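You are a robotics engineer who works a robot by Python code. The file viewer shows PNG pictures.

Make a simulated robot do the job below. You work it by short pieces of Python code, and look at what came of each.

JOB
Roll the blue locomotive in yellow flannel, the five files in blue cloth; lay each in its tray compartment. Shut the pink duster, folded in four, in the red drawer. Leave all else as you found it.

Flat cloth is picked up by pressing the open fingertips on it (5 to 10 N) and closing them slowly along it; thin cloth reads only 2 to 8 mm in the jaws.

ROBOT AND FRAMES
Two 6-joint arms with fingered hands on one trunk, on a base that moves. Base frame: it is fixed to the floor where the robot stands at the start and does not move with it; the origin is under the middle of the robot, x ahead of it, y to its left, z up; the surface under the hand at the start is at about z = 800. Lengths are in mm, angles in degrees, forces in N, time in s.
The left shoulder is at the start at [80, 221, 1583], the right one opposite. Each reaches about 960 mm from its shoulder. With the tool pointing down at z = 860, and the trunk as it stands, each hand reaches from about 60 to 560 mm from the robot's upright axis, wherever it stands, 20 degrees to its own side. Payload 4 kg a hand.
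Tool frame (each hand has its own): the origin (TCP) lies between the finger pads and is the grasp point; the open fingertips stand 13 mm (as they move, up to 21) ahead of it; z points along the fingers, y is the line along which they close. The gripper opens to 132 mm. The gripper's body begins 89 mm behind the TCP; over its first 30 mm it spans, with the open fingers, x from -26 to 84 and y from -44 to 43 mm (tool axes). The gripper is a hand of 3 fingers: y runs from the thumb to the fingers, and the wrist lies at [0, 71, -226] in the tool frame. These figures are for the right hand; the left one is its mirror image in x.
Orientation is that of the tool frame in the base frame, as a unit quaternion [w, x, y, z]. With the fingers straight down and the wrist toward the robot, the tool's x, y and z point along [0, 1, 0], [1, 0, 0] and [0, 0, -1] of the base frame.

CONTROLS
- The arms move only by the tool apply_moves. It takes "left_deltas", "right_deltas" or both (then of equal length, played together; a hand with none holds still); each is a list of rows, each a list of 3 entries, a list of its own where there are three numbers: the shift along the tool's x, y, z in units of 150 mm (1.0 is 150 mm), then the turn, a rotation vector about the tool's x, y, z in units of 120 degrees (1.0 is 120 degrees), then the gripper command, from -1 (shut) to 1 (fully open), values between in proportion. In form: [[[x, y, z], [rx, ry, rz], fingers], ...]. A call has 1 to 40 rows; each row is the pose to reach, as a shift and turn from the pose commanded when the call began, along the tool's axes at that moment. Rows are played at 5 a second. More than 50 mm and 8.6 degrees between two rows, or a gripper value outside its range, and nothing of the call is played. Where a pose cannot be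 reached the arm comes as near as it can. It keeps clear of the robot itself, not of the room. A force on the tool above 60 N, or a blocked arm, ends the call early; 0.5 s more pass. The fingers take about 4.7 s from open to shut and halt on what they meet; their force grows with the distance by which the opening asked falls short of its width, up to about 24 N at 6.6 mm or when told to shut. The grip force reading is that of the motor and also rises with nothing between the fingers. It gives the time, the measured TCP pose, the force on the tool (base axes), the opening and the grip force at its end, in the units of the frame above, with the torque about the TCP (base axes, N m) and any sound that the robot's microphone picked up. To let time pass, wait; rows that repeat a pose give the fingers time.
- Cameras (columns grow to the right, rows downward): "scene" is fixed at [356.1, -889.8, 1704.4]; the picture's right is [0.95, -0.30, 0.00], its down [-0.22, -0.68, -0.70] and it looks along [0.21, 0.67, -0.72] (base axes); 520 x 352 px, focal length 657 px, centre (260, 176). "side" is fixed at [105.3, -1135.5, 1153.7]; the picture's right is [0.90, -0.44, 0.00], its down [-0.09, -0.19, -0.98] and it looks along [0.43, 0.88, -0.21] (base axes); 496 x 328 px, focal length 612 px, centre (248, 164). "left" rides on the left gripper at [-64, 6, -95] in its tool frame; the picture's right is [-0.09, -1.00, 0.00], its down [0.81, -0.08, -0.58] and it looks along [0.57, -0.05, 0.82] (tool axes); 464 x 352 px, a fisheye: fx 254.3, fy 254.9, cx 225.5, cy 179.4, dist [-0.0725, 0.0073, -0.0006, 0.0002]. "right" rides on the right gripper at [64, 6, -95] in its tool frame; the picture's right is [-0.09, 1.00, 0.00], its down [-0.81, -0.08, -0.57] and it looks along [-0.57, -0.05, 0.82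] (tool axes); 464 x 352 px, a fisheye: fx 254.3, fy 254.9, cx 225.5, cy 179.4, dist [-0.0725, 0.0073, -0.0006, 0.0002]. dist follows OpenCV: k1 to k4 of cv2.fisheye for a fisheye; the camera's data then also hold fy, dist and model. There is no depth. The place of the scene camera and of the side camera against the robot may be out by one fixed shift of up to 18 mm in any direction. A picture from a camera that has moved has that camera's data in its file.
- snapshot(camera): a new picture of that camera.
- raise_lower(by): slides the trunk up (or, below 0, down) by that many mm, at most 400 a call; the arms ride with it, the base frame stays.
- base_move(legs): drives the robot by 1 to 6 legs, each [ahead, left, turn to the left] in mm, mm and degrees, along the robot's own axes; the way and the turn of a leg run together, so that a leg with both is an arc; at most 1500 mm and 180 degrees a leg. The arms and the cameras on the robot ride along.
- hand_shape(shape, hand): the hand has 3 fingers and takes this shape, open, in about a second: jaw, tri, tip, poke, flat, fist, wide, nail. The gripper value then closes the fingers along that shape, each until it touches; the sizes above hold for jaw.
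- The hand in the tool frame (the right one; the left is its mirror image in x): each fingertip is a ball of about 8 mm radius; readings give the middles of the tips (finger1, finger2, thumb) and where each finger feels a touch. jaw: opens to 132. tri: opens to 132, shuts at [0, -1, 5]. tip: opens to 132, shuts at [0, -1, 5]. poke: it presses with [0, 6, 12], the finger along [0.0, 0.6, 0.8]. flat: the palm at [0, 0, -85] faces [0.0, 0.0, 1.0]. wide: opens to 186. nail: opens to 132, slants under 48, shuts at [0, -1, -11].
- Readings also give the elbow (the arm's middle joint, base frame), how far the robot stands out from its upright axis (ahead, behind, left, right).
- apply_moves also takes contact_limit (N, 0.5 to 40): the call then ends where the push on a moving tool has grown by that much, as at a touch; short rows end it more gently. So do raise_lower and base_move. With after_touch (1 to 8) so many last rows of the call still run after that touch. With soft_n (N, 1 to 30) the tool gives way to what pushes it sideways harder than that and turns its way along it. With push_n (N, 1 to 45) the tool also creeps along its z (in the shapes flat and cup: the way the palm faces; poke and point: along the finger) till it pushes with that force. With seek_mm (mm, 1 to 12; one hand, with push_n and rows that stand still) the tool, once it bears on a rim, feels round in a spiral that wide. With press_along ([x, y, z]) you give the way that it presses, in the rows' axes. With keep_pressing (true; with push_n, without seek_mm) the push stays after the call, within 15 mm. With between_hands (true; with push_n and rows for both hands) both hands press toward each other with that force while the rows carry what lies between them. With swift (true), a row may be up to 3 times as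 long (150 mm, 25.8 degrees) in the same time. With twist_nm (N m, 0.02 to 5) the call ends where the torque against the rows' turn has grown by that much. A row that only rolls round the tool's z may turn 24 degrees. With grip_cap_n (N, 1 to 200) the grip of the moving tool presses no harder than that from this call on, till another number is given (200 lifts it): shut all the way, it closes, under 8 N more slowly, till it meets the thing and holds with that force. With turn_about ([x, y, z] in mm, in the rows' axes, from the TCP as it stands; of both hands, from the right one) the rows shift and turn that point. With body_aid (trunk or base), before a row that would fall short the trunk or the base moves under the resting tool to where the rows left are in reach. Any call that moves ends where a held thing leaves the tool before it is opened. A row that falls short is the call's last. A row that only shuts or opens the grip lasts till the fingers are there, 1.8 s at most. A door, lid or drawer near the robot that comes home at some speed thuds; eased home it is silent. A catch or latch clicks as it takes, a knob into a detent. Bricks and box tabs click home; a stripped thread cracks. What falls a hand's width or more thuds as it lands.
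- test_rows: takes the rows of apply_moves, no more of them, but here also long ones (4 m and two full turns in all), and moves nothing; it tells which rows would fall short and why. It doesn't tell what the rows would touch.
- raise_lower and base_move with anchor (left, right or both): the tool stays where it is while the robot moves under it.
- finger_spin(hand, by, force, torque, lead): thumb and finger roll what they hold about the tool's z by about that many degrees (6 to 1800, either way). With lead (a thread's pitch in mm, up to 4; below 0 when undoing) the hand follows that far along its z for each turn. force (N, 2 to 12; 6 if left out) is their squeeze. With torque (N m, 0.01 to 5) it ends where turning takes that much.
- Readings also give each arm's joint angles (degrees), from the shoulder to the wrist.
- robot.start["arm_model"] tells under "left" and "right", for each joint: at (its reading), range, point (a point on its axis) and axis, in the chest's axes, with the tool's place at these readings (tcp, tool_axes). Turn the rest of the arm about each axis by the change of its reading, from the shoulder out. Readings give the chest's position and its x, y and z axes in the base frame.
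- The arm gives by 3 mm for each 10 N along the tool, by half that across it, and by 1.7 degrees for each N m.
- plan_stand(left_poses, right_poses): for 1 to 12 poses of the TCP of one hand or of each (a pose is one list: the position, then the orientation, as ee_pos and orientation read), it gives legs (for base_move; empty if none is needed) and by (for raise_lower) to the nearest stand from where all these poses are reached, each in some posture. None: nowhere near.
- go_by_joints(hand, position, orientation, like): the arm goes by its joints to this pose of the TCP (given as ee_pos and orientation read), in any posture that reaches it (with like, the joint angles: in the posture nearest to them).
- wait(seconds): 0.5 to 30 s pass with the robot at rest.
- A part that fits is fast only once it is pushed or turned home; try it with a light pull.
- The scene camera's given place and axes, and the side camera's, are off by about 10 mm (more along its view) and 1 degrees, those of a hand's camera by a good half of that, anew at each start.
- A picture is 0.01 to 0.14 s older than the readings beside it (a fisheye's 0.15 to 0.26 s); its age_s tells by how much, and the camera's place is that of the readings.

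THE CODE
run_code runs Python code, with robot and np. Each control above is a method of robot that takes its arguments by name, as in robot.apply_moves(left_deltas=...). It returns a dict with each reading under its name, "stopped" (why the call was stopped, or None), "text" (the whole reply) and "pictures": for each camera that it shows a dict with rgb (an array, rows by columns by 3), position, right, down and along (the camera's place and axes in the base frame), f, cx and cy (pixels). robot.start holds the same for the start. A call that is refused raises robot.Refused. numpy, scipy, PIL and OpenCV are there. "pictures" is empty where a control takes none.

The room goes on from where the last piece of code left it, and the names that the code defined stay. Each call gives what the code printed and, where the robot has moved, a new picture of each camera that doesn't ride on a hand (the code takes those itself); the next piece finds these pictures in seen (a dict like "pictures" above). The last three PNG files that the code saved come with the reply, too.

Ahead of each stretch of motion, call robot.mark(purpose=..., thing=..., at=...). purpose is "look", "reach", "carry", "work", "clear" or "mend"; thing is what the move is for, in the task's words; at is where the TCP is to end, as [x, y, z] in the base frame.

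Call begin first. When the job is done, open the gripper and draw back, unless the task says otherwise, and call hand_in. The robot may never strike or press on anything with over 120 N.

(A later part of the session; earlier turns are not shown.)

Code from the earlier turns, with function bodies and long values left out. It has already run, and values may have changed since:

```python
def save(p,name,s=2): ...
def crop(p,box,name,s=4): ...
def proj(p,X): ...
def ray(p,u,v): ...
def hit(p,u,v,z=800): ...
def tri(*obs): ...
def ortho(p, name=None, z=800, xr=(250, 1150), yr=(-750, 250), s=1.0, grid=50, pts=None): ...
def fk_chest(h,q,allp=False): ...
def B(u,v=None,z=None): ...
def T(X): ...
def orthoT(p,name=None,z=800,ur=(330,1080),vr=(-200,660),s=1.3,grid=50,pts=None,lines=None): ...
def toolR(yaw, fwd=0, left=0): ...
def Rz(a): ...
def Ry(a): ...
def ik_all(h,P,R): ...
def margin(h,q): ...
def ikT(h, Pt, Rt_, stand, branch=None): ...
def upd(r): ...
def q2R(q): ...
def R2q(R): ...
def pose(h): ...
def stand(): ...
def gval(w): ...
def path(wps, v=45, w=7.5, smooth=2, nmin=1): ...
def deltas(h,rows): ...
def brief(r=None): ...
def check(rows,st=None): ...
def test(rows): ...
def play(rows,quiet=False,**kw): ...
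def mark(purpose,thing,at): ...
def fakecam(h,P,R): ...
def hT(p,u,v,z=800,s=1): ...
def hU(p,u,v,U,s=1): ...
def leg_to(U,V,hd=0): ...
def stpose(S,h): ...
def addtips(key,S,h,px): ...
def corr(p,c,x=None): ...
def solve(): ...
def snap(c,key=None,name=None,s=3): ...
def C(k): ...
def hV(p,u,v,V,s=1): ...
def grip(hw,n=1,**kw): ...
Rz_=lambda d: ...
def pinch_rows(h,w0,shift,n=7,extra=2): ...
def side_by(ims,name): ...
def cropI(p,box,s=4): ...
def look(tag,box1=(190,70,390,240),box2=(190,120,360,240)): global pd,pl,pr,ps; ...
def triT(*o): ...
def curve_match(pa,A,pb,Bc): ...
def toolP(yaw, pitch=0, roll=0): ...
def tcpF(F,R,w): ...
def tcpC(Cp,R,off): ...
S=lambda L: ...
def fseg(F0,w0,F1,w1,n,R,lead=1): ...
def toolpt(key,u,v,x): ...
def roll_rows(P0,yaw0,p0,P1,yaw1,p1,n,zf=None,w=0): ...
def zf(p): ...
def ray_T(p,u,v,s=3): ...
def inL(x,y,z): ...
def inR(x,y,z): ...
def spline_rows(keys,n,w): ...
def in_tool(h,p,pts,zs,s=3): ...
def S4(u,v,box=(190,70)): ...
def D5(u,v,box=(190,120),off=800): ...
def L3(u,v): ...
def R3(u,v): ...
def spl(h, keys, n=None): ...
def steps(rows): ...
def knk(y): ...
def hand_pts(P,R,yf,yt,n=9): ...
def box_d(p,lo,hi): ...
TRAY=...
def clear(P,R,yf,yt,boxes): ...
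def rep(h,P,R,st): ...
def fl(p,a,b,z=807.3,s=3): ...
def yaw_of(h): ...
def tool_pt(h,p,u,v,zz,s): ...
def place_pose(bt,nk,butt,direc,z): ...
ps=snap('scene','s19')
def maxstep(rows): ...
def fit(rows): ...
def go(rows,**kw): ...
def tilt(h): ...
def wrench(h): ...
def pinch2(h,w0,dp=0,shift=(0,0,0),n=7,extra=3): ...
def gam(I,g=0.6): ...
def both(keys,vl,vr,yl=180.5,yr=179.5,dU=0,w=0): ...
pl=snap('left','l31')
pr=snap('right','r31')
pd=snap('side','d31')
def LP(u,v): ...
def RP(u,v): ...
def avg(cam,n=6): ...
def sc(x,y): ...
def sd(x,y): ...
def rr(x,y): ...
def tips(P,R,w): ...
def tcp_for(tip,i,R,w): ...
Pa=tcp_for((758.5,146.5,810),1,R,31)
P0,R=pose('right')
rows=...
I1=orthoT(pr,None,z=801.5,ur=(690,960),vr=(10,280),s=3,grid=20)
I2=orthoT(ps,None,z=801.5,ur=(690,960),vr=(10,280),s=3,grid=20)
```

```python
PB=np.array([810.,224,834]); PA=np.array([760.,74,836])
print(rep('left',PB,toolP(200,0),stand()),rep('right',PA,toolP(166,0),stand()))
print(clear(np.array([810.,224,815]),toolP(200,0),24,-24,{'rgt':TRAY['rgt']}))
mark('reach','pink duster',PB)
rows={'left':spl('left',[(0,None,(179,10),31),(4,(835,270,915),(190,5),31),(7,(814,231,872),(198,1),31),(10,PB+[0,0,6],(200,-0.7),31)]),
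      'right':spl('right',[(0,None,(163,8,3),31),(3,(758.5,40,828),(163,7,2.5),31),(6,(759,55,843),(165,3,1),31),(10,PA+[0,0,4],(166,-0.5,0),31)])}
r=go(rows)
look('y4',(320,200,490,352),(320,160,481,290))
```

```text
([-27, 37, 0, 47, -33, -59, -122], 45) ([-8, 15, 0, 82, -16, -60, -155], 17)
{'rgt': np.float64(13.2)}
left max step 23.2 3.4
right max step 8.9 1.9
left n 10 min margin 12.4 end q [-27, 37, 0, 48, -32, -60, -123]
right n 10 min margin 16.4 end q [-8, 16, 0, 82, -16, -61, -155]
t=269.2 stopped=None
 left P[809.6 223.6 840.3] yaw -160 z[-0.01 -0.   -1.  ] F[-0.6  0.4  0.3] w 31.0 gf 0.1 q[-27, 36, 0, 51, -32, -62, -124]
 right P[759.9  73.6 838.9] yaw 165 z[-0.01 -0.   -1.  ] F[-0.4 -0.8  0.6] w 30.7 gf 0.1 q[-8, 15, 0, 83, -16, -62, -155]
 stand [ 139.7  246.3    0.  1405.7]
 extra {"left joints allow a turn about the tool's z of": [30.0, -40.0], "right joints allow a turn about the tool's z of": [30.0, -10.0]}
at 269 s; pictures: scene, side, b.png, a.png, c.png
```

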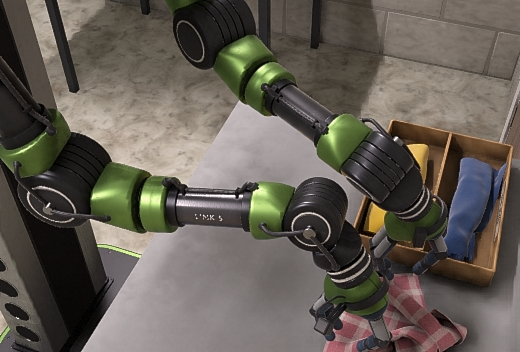

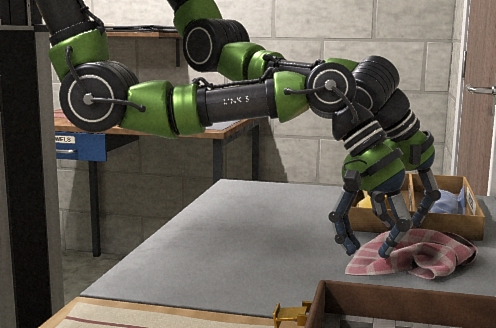

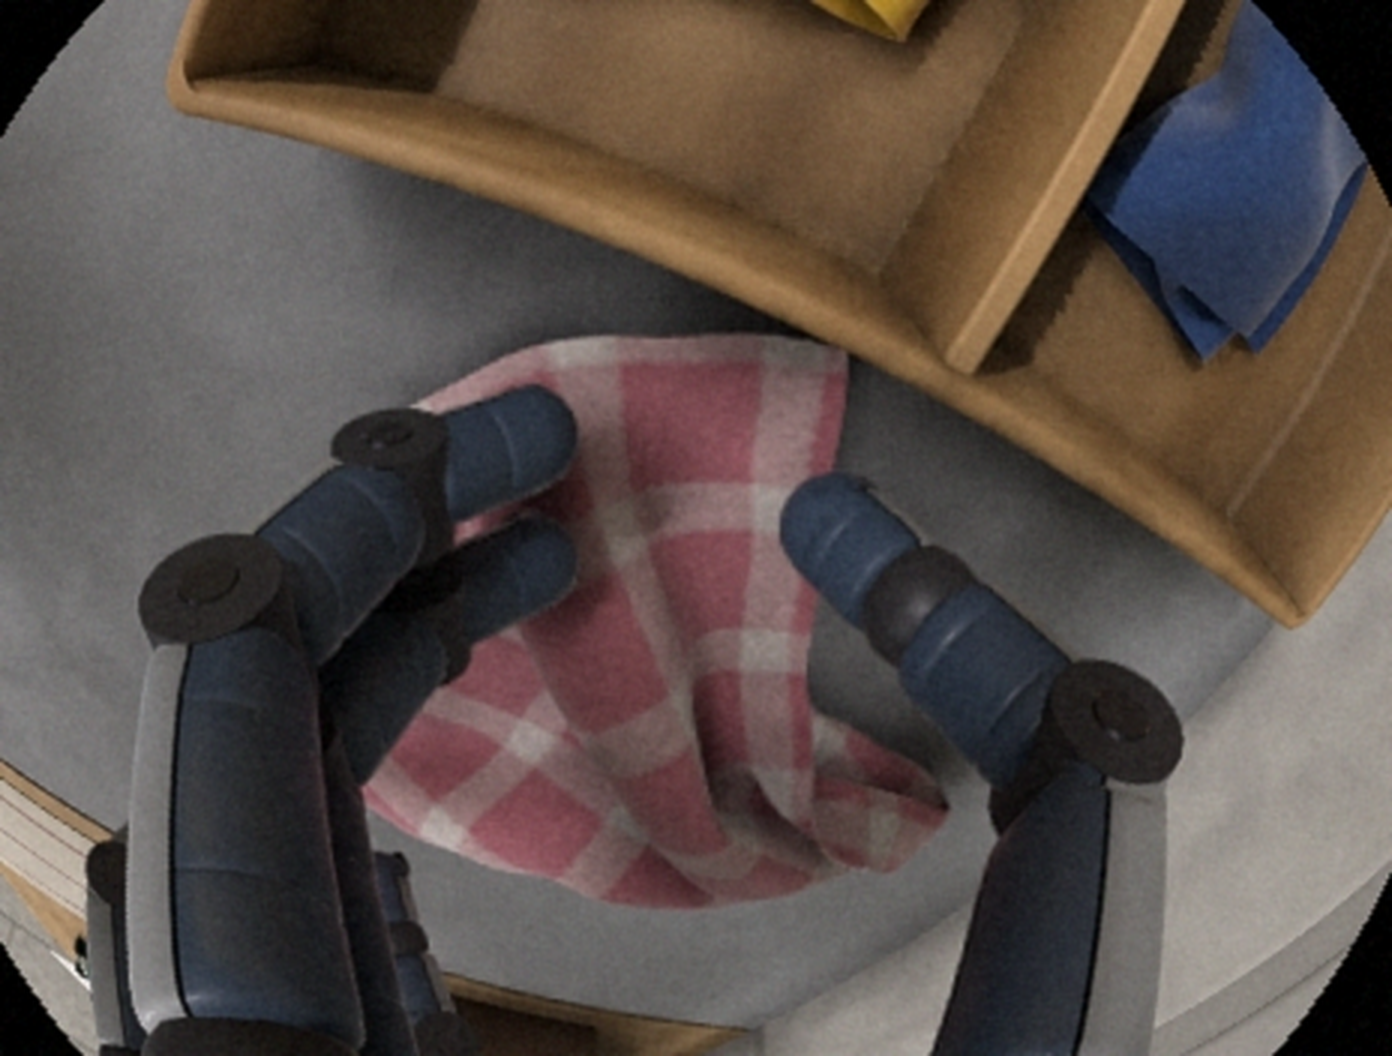

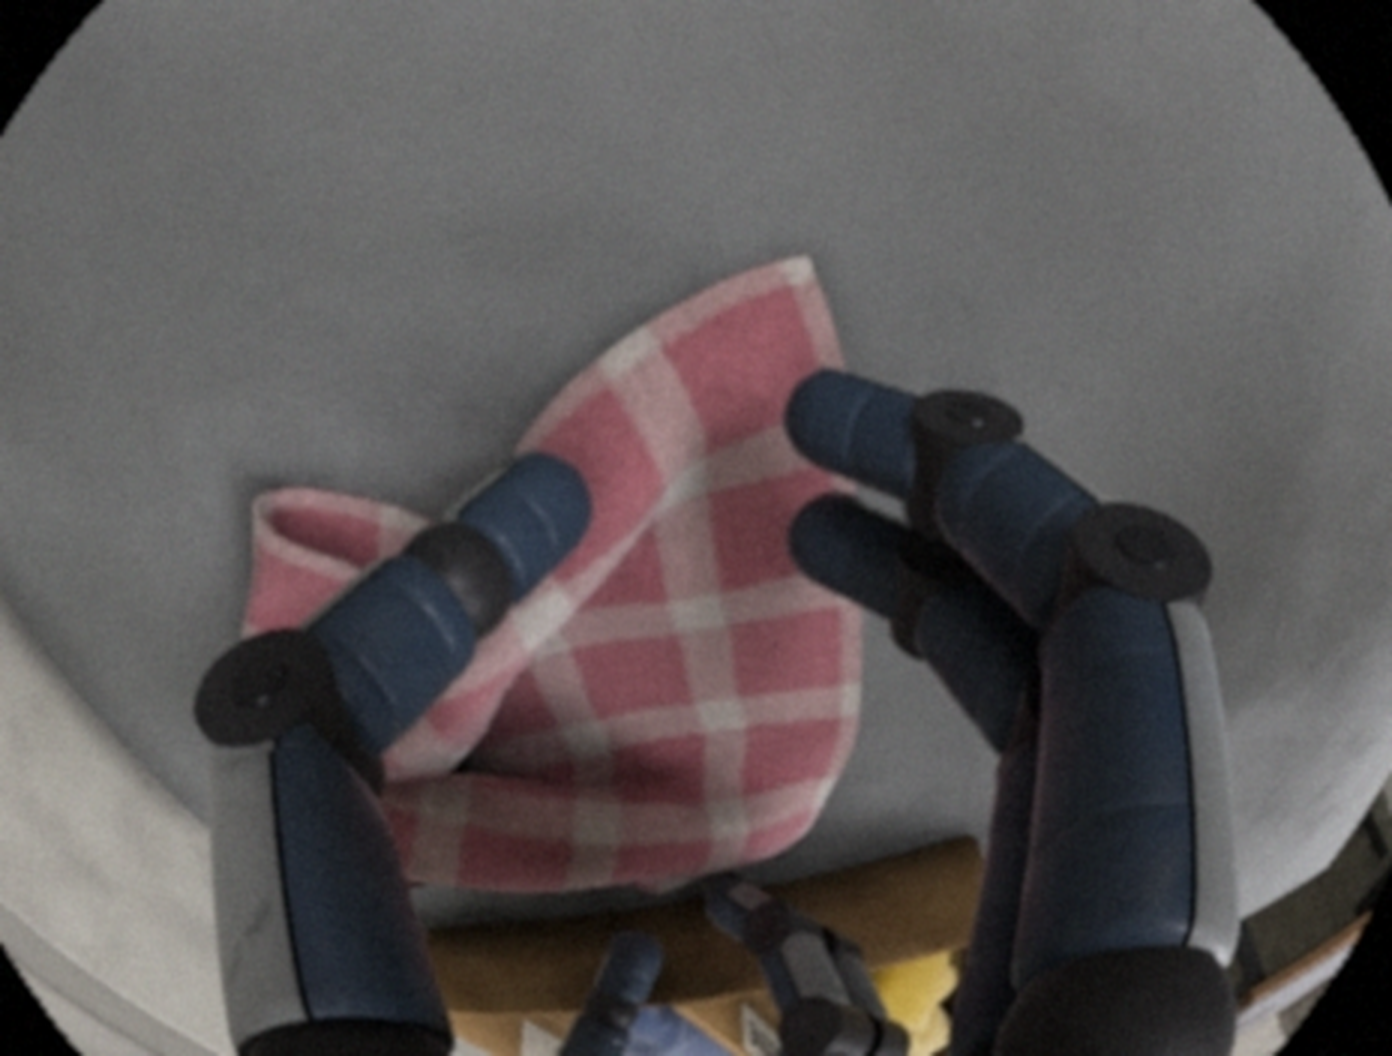

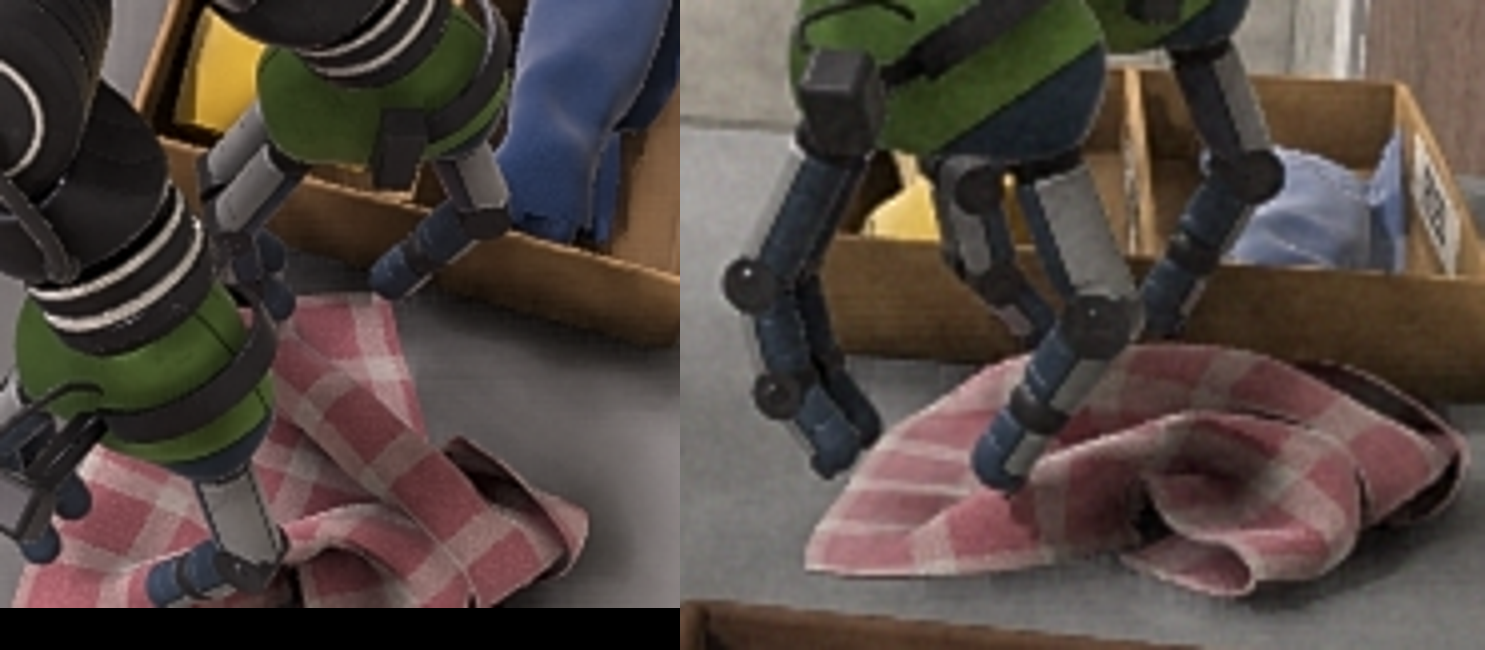

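```python
def ll(x,y): return (pl,x/3,y/3)
def sc(x,y): return (ps,320+x/4,200+y/4)
def sd(x,y): return (pd,320+(x-680)/5,160+y/5)
print('A',triT(rr(806,256),sd(807,570)), hT(pr,806,256,801.5,3))
print('stripe x1 ridge A',triT(rr(672,492),sd(935,520)))
print('stripe x2 ridge A',triT(rr(540,620),sd(1052,460)))
print('hem stripe5',triT(ll(590,340),sc(275,296)))
tl=tips(*pose('left'),31); tr=tips(*pose('right'),31)
I1=orthoT(pl,None,z=802,ur=(740,880),vr=(150,280),s=6,grid=10,pts=list(tl))
I2=orthoT(pr,None,z=802,ur=(700,840),vr=(20,150),s=6,grid=10,pts=list(tr))
side_by([I1,I2],'a.png'); print(tl.round(1),tr.round(1))
```

```text
A (array([729.3,  52. , 801.9]), array([0.7, 0.7])) [728.6  52.1 801.5]
stripe x1 ridge A (array([766.5,  87.7, 807.7]), array([1.3, 1.3]))
stripe x2 ridge A (array([798.5,  96. , 826.3]), array([0.4, 0.4]))
hem stripe5 (array([789. , 231.9, 804.2]), array([0.1, 0.1]))
[[791.2 204.3 835.5]
 [783.1 226.9 835.6]
 [831.9 231.7 836.1]] [[733.8  68.  834.2]
 [739.8  91.2 834. ]
 [782.9  67.7 834.7]]
at 269 s; pictures: a.png
```

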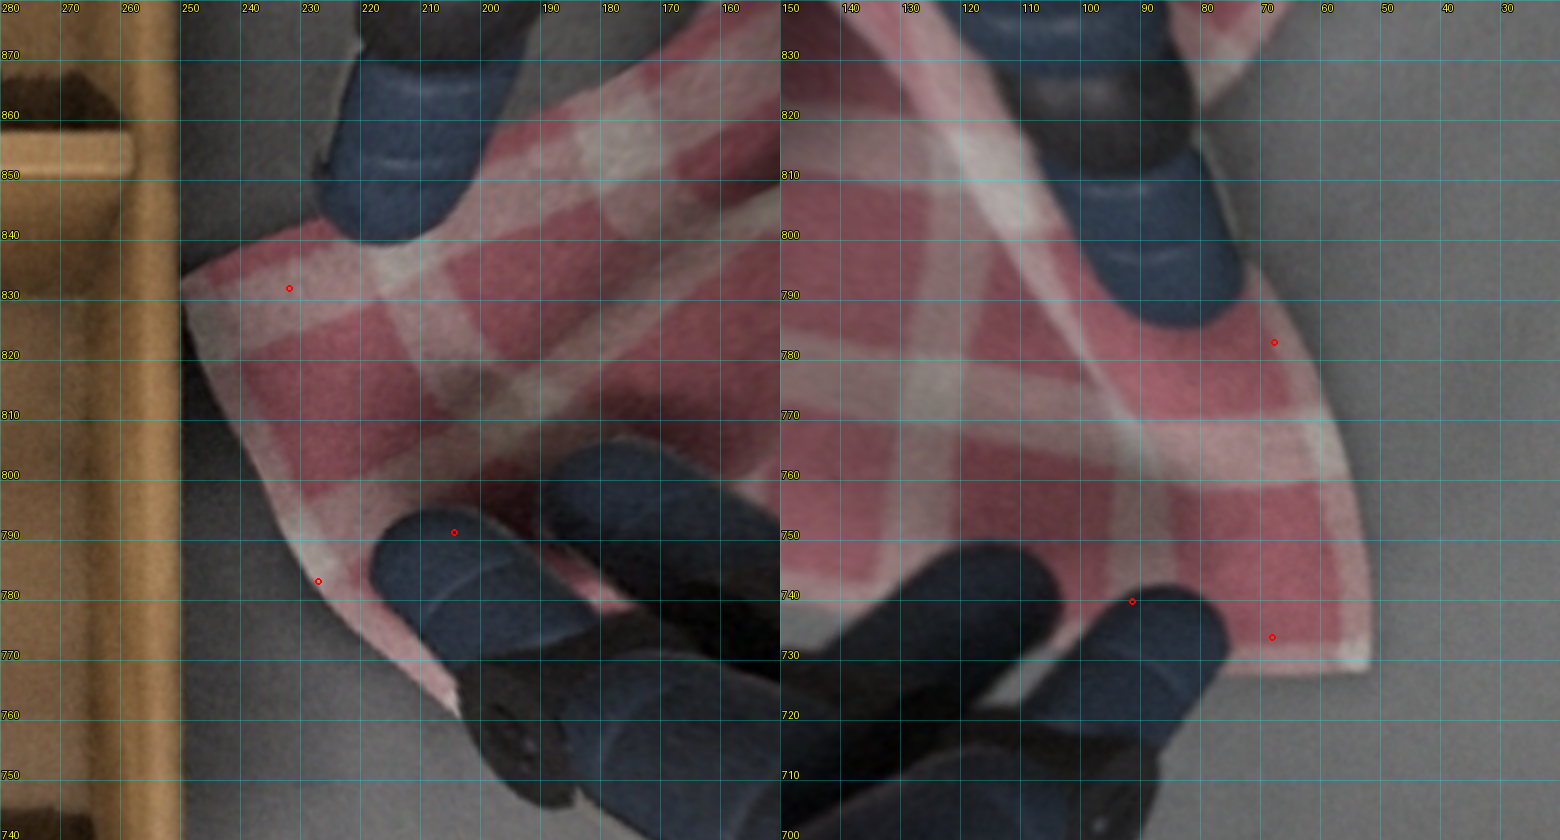

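```python
PB=np.array([812.,219.5,817.5]); PA=np.array([760.5,75,817.5])
mark('reach','pink duster',PB)
rows={'left':spl('left',[(0,None,(200,-0.7),31),(2,PB+[0,0,9],(202,-0.7),31),(4,PB,(202.5,-0.7),31)]),
      'right':spl('right',[(0,None,(165.5,-0.5),31),(2,PA+[0,0,9],(168,-0.5),31),(4,PA,(169,-0.5),31)])}
r=go(rows)
rows={'left':[(PB-[0,0,2],toolP(202.5,-0.7),31)]*5,'right':[(PA-[0,0,2],toolP(169,-0.5),31)]*5}
r=play(rows,push_n=7)
look('y5',(320,200,490,352),(320,160,481,290))
```

```text
left max step 8.2 1.5
right max step 6.7 1.5
left n 4 min margin 36.6 end q [-27, 40, 0, 39, -36, -56, -116]
right n 4 min margin 14.1 end q [-7, 16, 0, 79, -14, -57, -158]
t=270.3 stopped=None
 left P[812.3 219.3 816.9] yaw -158 z[-0.01 -0.   -1.  ] F[-0.9  0.2  0.1] w 31.0 gf 0.2 q[-27, 39, 0, 41, -35, -58, -117]
 right P[760.4  74.8 818.4] yaw 169 z[-0.01 -0.   -1.  ] F[ 0.1 -0.2  0.6] w 30.7 gf 0.0 q[-7, 15, 0, 80, -14, -58, -158]
 stand [ 139.7  246.2    0.  1405.7]
 extra {"left joints allow a turn about the tool's z of": [40.0, -20.0], "right joints allow a turn about the tool's z of": [30.0, -10.0]}
t=272.0 stopped=None
 left P[813.4 219.4 815.2] yaw -158 z[-0.01 -0.   -1.  ] F[-1.7  0.7  8.1] w 30.4 gf 0.0 q[-27, 40, 0, 40, -35, -57, -116]
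 right P[761.4  75.3 815.2] yaw 169 z[-0.  0. -1.] F[-0.3 -1.   6.6] w 31.7 gf 0.2 q[-8, 15, 0, 79, -14, -57, -158]
 stand [ 137.5  246.5    0.  1405.8]
 extra {'left_mean force': [-0.37, 1.52, 7.03], 'right_mean force': [-1.21, -0.56, 7.84], "left joints allow a turn about the tool's z of": [40.0, -20.0], "right joints allow a turn about the tool's z of": [30.0, -10.0]}
at 272 s; pictures: scene, side, b.png, a.png, c.png
```

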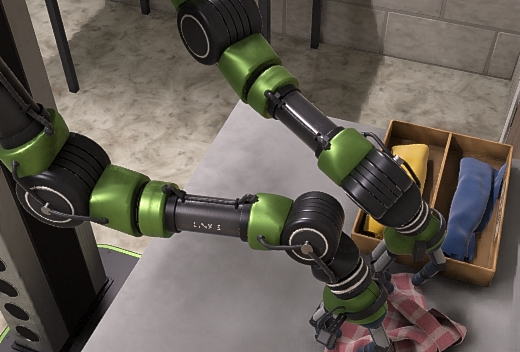

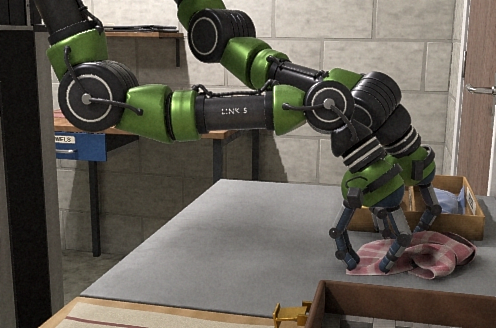

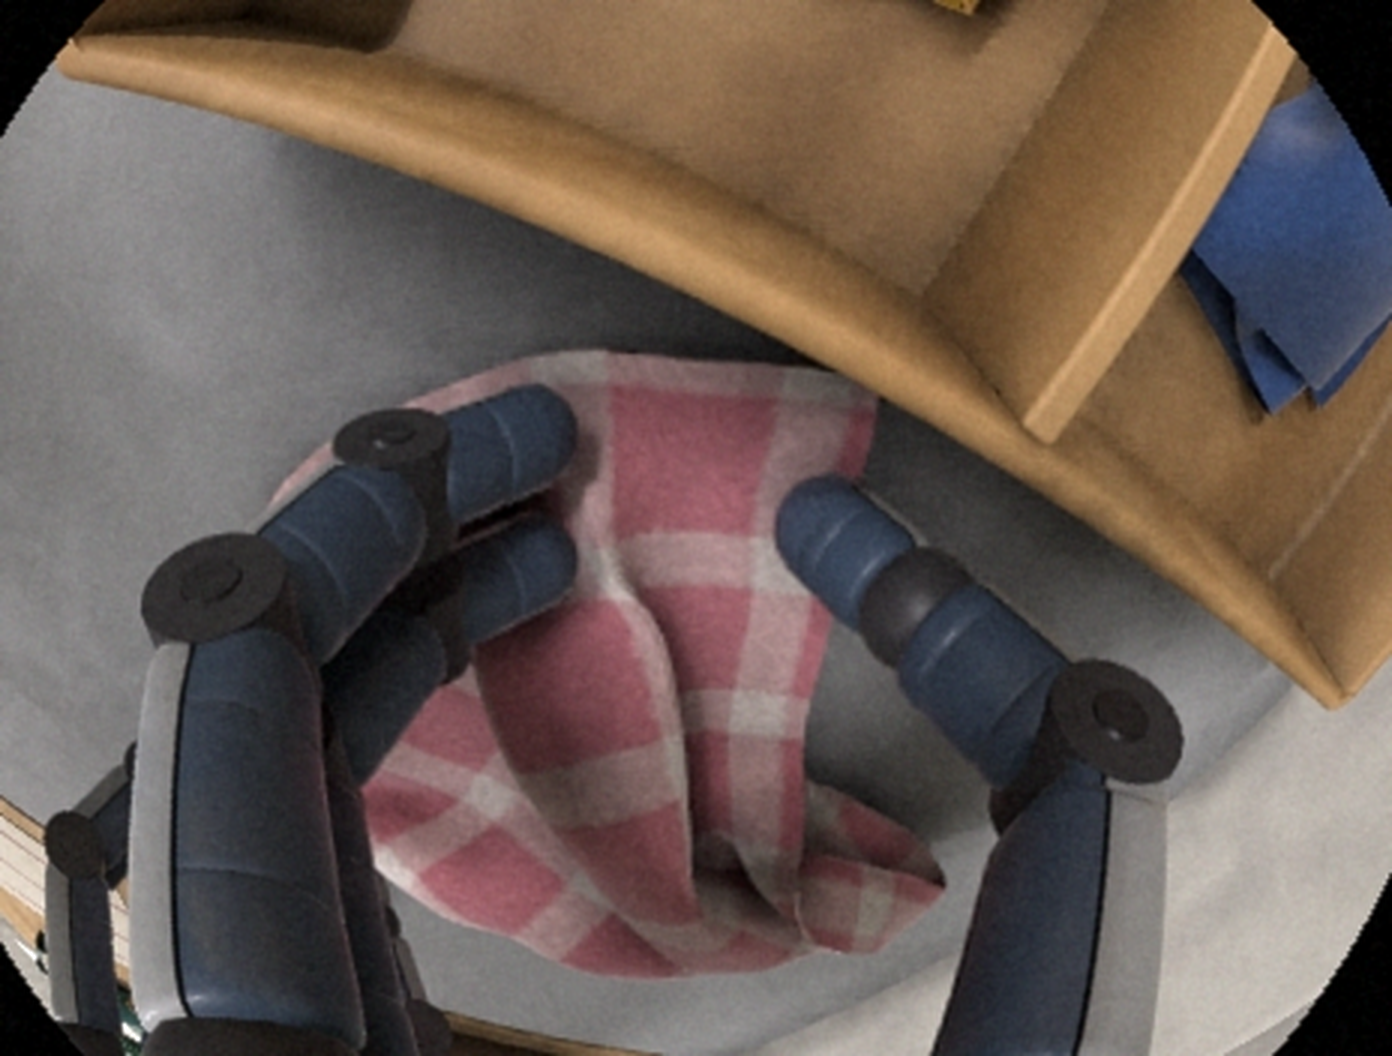

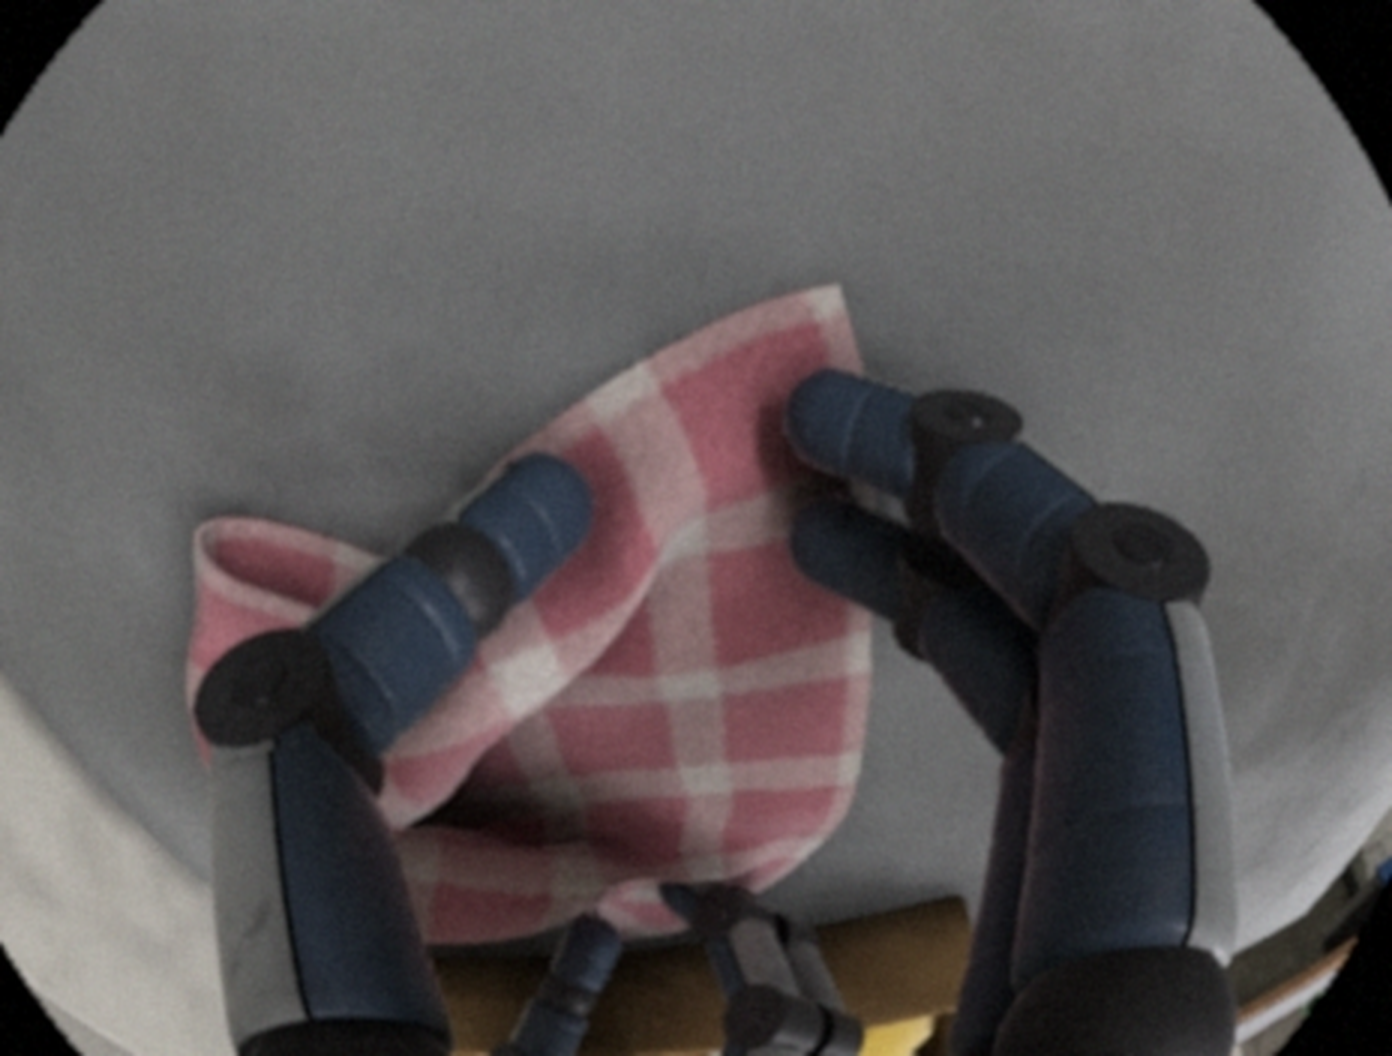

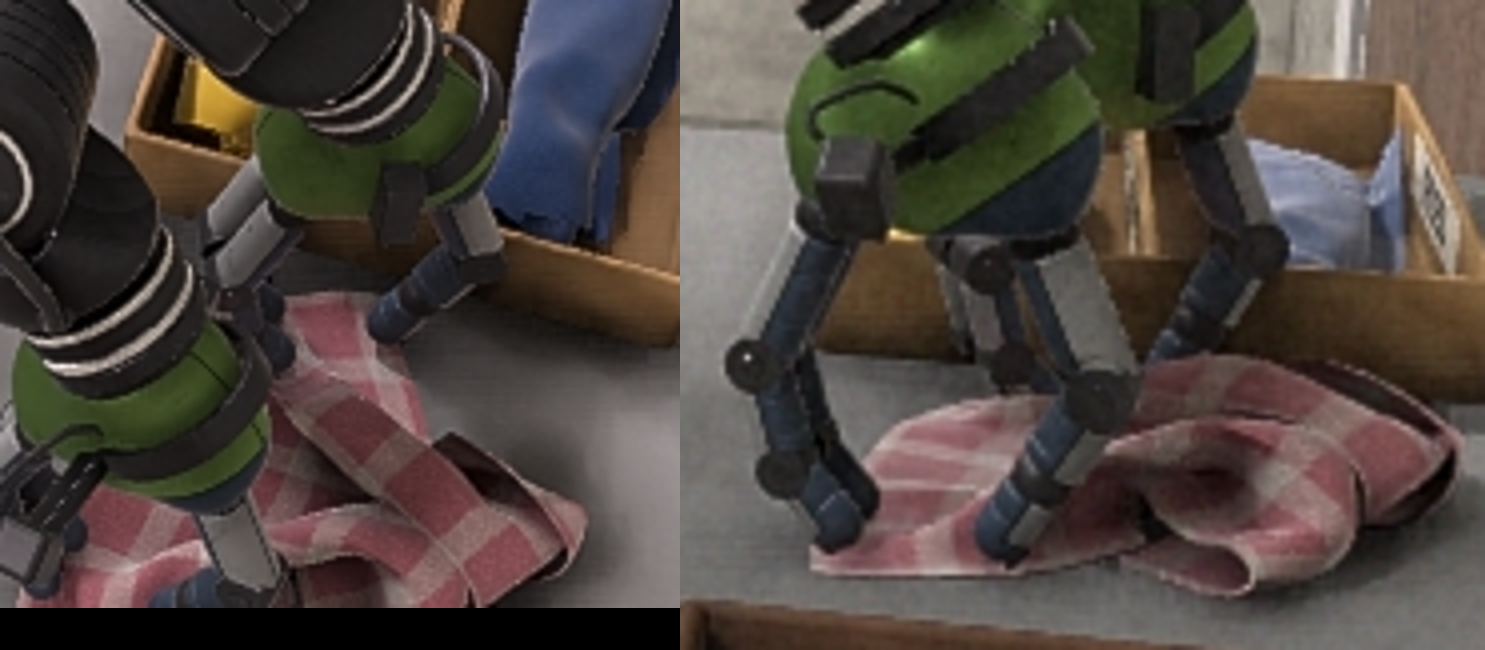

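```python
rows={'left':pinch2('left',31,0.25,extra=4),'right':pinch2('right',31,0.25,extra=4)}
r=play(rows,push_n=7,grip_cap_n=14)
look('y6',(320,200,490,352),(320,160,481,290))
```

```text
t=275.9 stopped=None
 left P[813.  219.2 815.1] yaw -158 z[-0.   -0.01 -1.  ] F[0.1 0.7 7.7] w 0.0 gf 13.9 q[-27, 40, 0, 40, -36, -57, -116]
 right P[761.2  75.4 815.8] yaw 169 z[-0.  0. -1.] F[-0.2 -0.3  6.2] w 0.0 gf 13.9 q[-8, 15, 0, 79, -14, -57, -158]
 stand [ 137.7  246.6    0.  1405.8]
 extra {'left_mean force': [-0.55, 0.92, 7.11], 'right_mean force': [-0.39, 0.06, 7.16], "left joints allow a turn about the tool's z of": [40.0, -20.0], "right joints allow a turn about the tool's z of": [30.0, -10.0]}
at 276 s; pictures: scene, side, b.png, a.png, c.png
```

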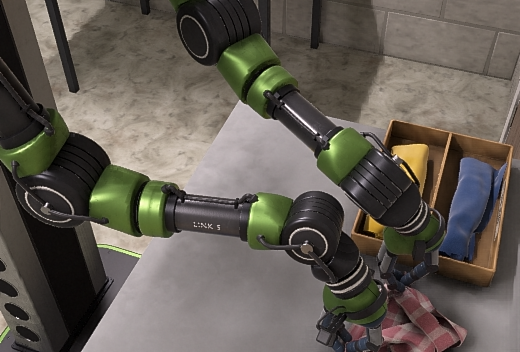

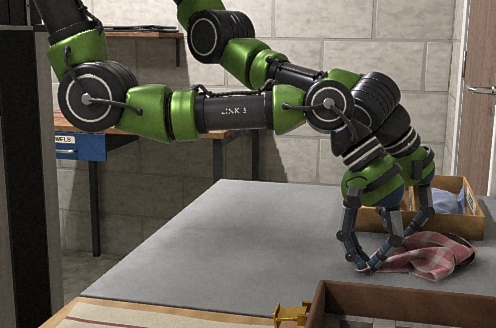

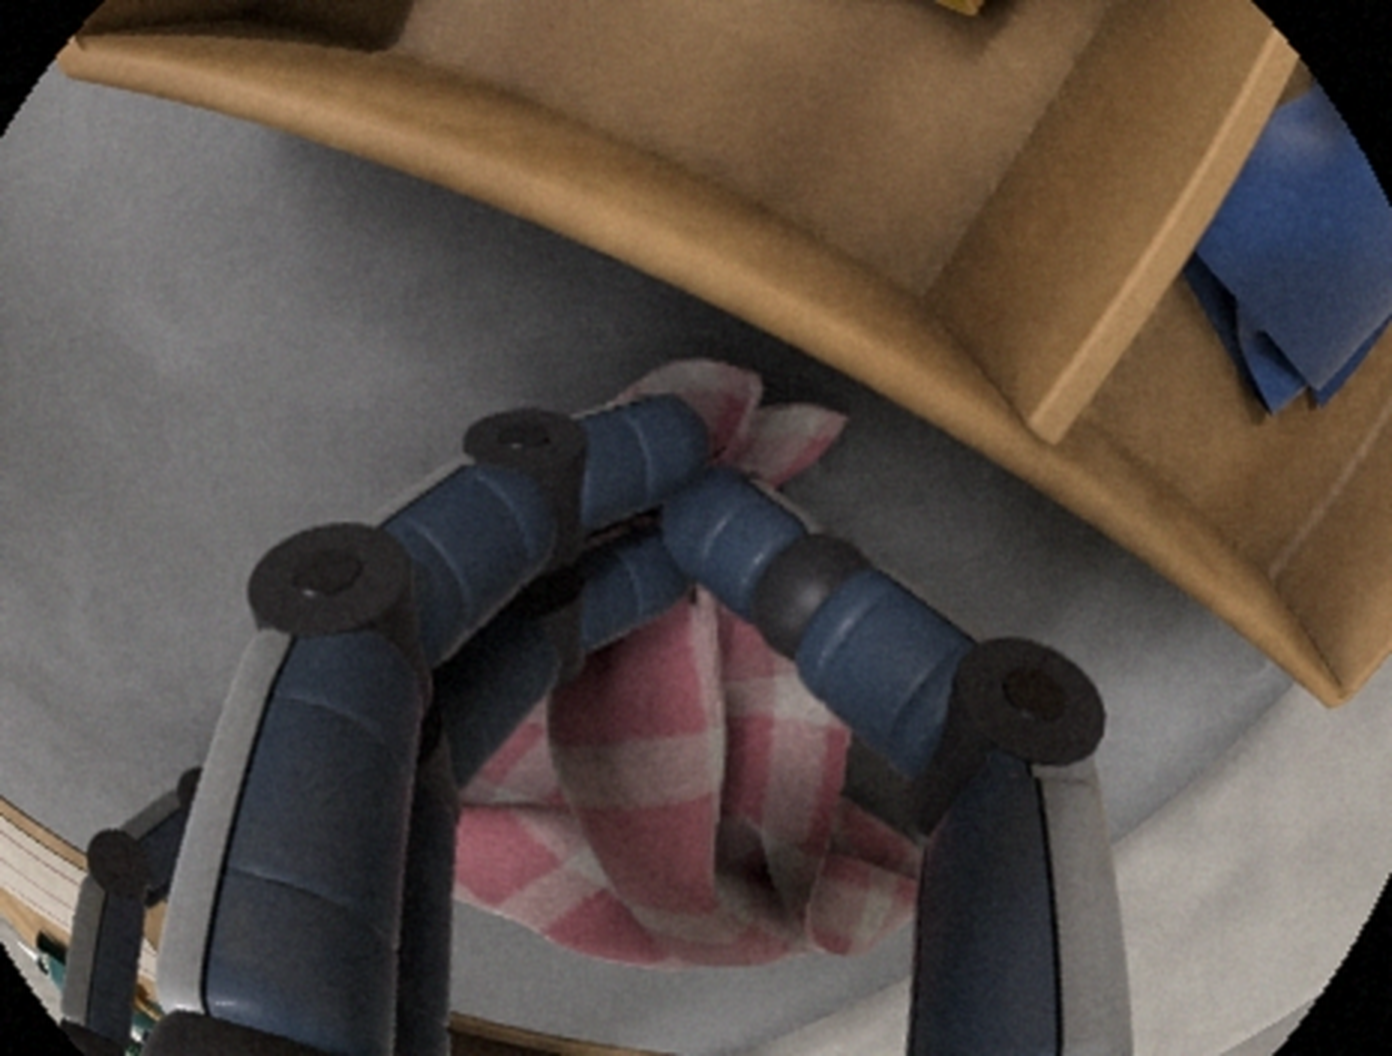

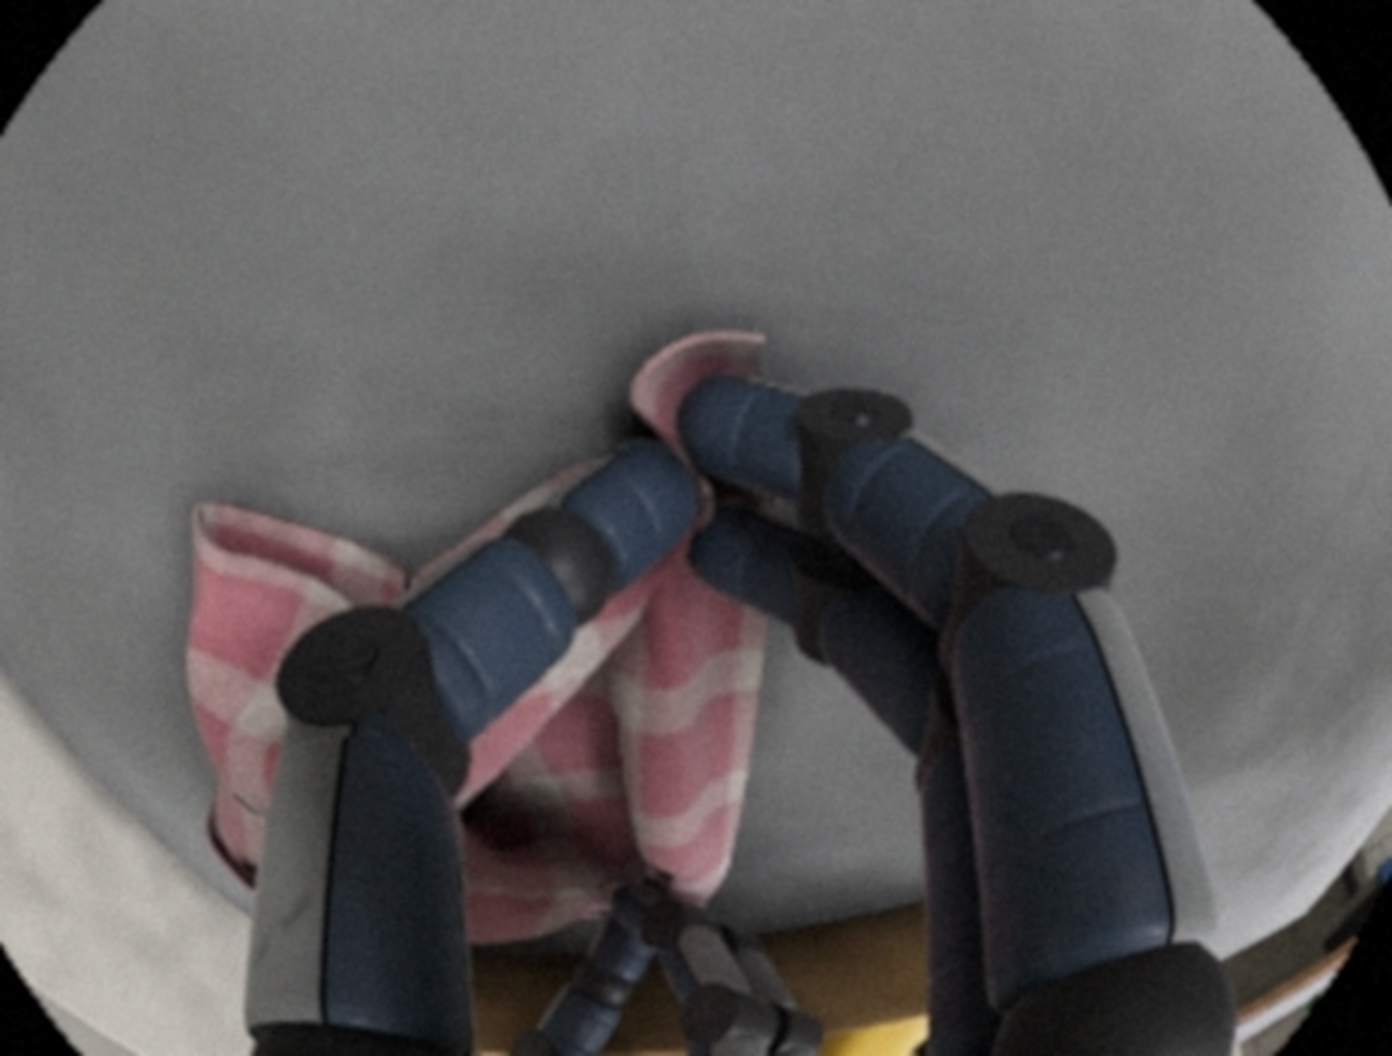

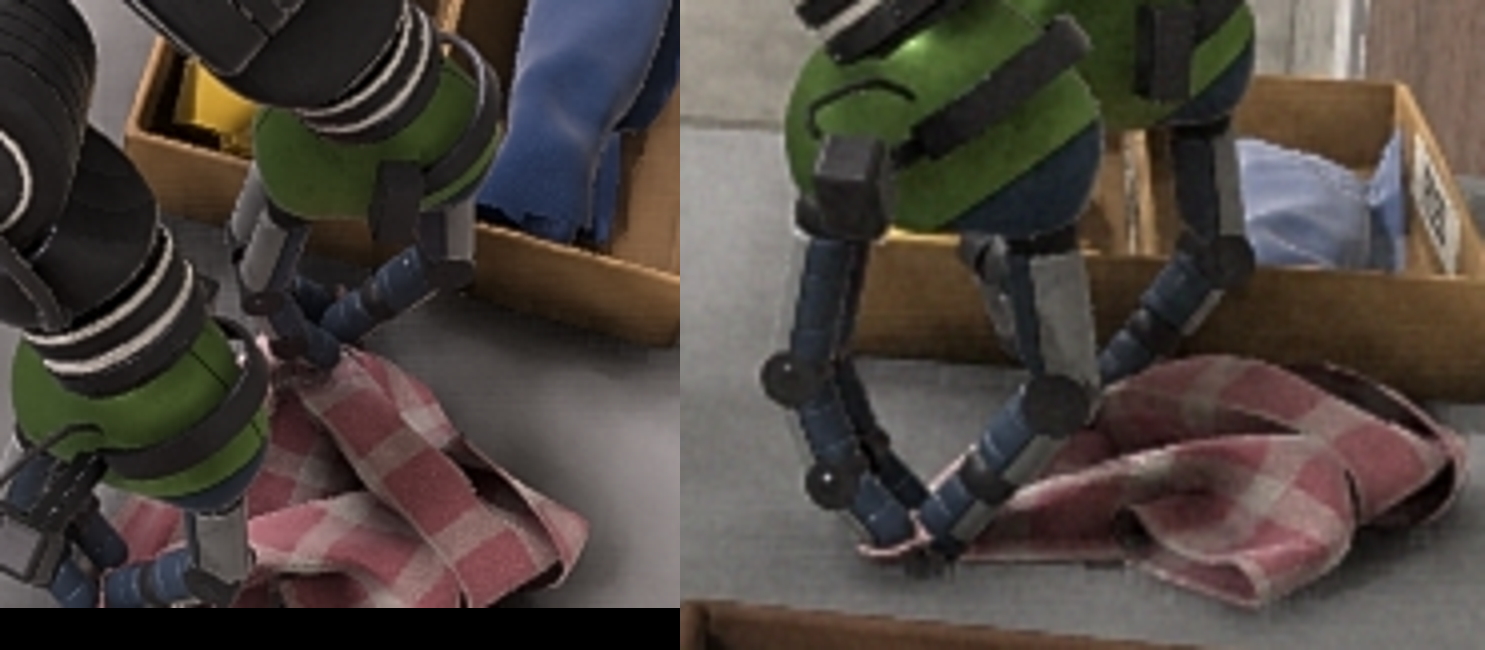

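```python
mark('carry','pink duster',(760,140,890))
rows={'left':spl('left',[(0,None,(202.5,-0.5,0),0),(3,(810,218,830),(204,-1,0),0),(6,(793,220,865),(214,-5,0),0),(9,(768,224,895),(226,-9,0),0)]),
      'right':spl('right',[(0,None,(169,-0.3,0),0),(3,(759,74,830),(169,0,0),0),(6,(750,71.5,865),(170,1,-2),0),(9,(740,72,895),(171,3,-4),0)])}
print([round(np.linalg.norm(a[0]-b[0])) for a,b in zip(rows['left'],rows['right'])])
print((rows['left'][-1][0]+rows['left'][-1][1]@[0,71,-226]).round(),(rows['right'][-1][0]+rows['right'][-1][1]@[0,71,-226]).round())
r=go(rows)
look('y7',(300,190,470,352),(300,160,461,290))
```

```text
[152, 152, 153, 153, 154, 155, 155, 155, 155]
[ 744.  199. 1129.] [ 656.   69. 1116.]
left max step 14.4 4.4
right max step 13.4 1.1
left n 9 min margin 28.0 end q [-27, 36, 0, 61, -30, -87, -108]
right n 9 min margin 8.3 end q [-5, 11, 0, 97, -8, -65, -164]
t=278.4 stopped=None
 left P[767.1 224.4 892. ] yaw -134 z[-0.11 -0.11 -0.99] F[-0.8  0.8 -0.1] w 0.0 gf 13.7 q[-27, 35, 0, 63, -30, -88, -108]
 right P[739.8  71.5 891.9] yaw 171 z[ 0.06  0.06 -1.  ] F[ 0.2 -0.1 -0.2] w 0.0 gf 13.9 q[-6, 10, 0, 98, -8, -66, -164]
 stand [ 139.7  246.2    0.  1405.7]
 extra {"left joints allow a turn about the tool's z of": [60.0, -60.0], "right joints allow a turn about the tool's z of": [60.0, 0.0]}
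at 278 s; pictures: scene, side, b.png, a.png, c.png
```

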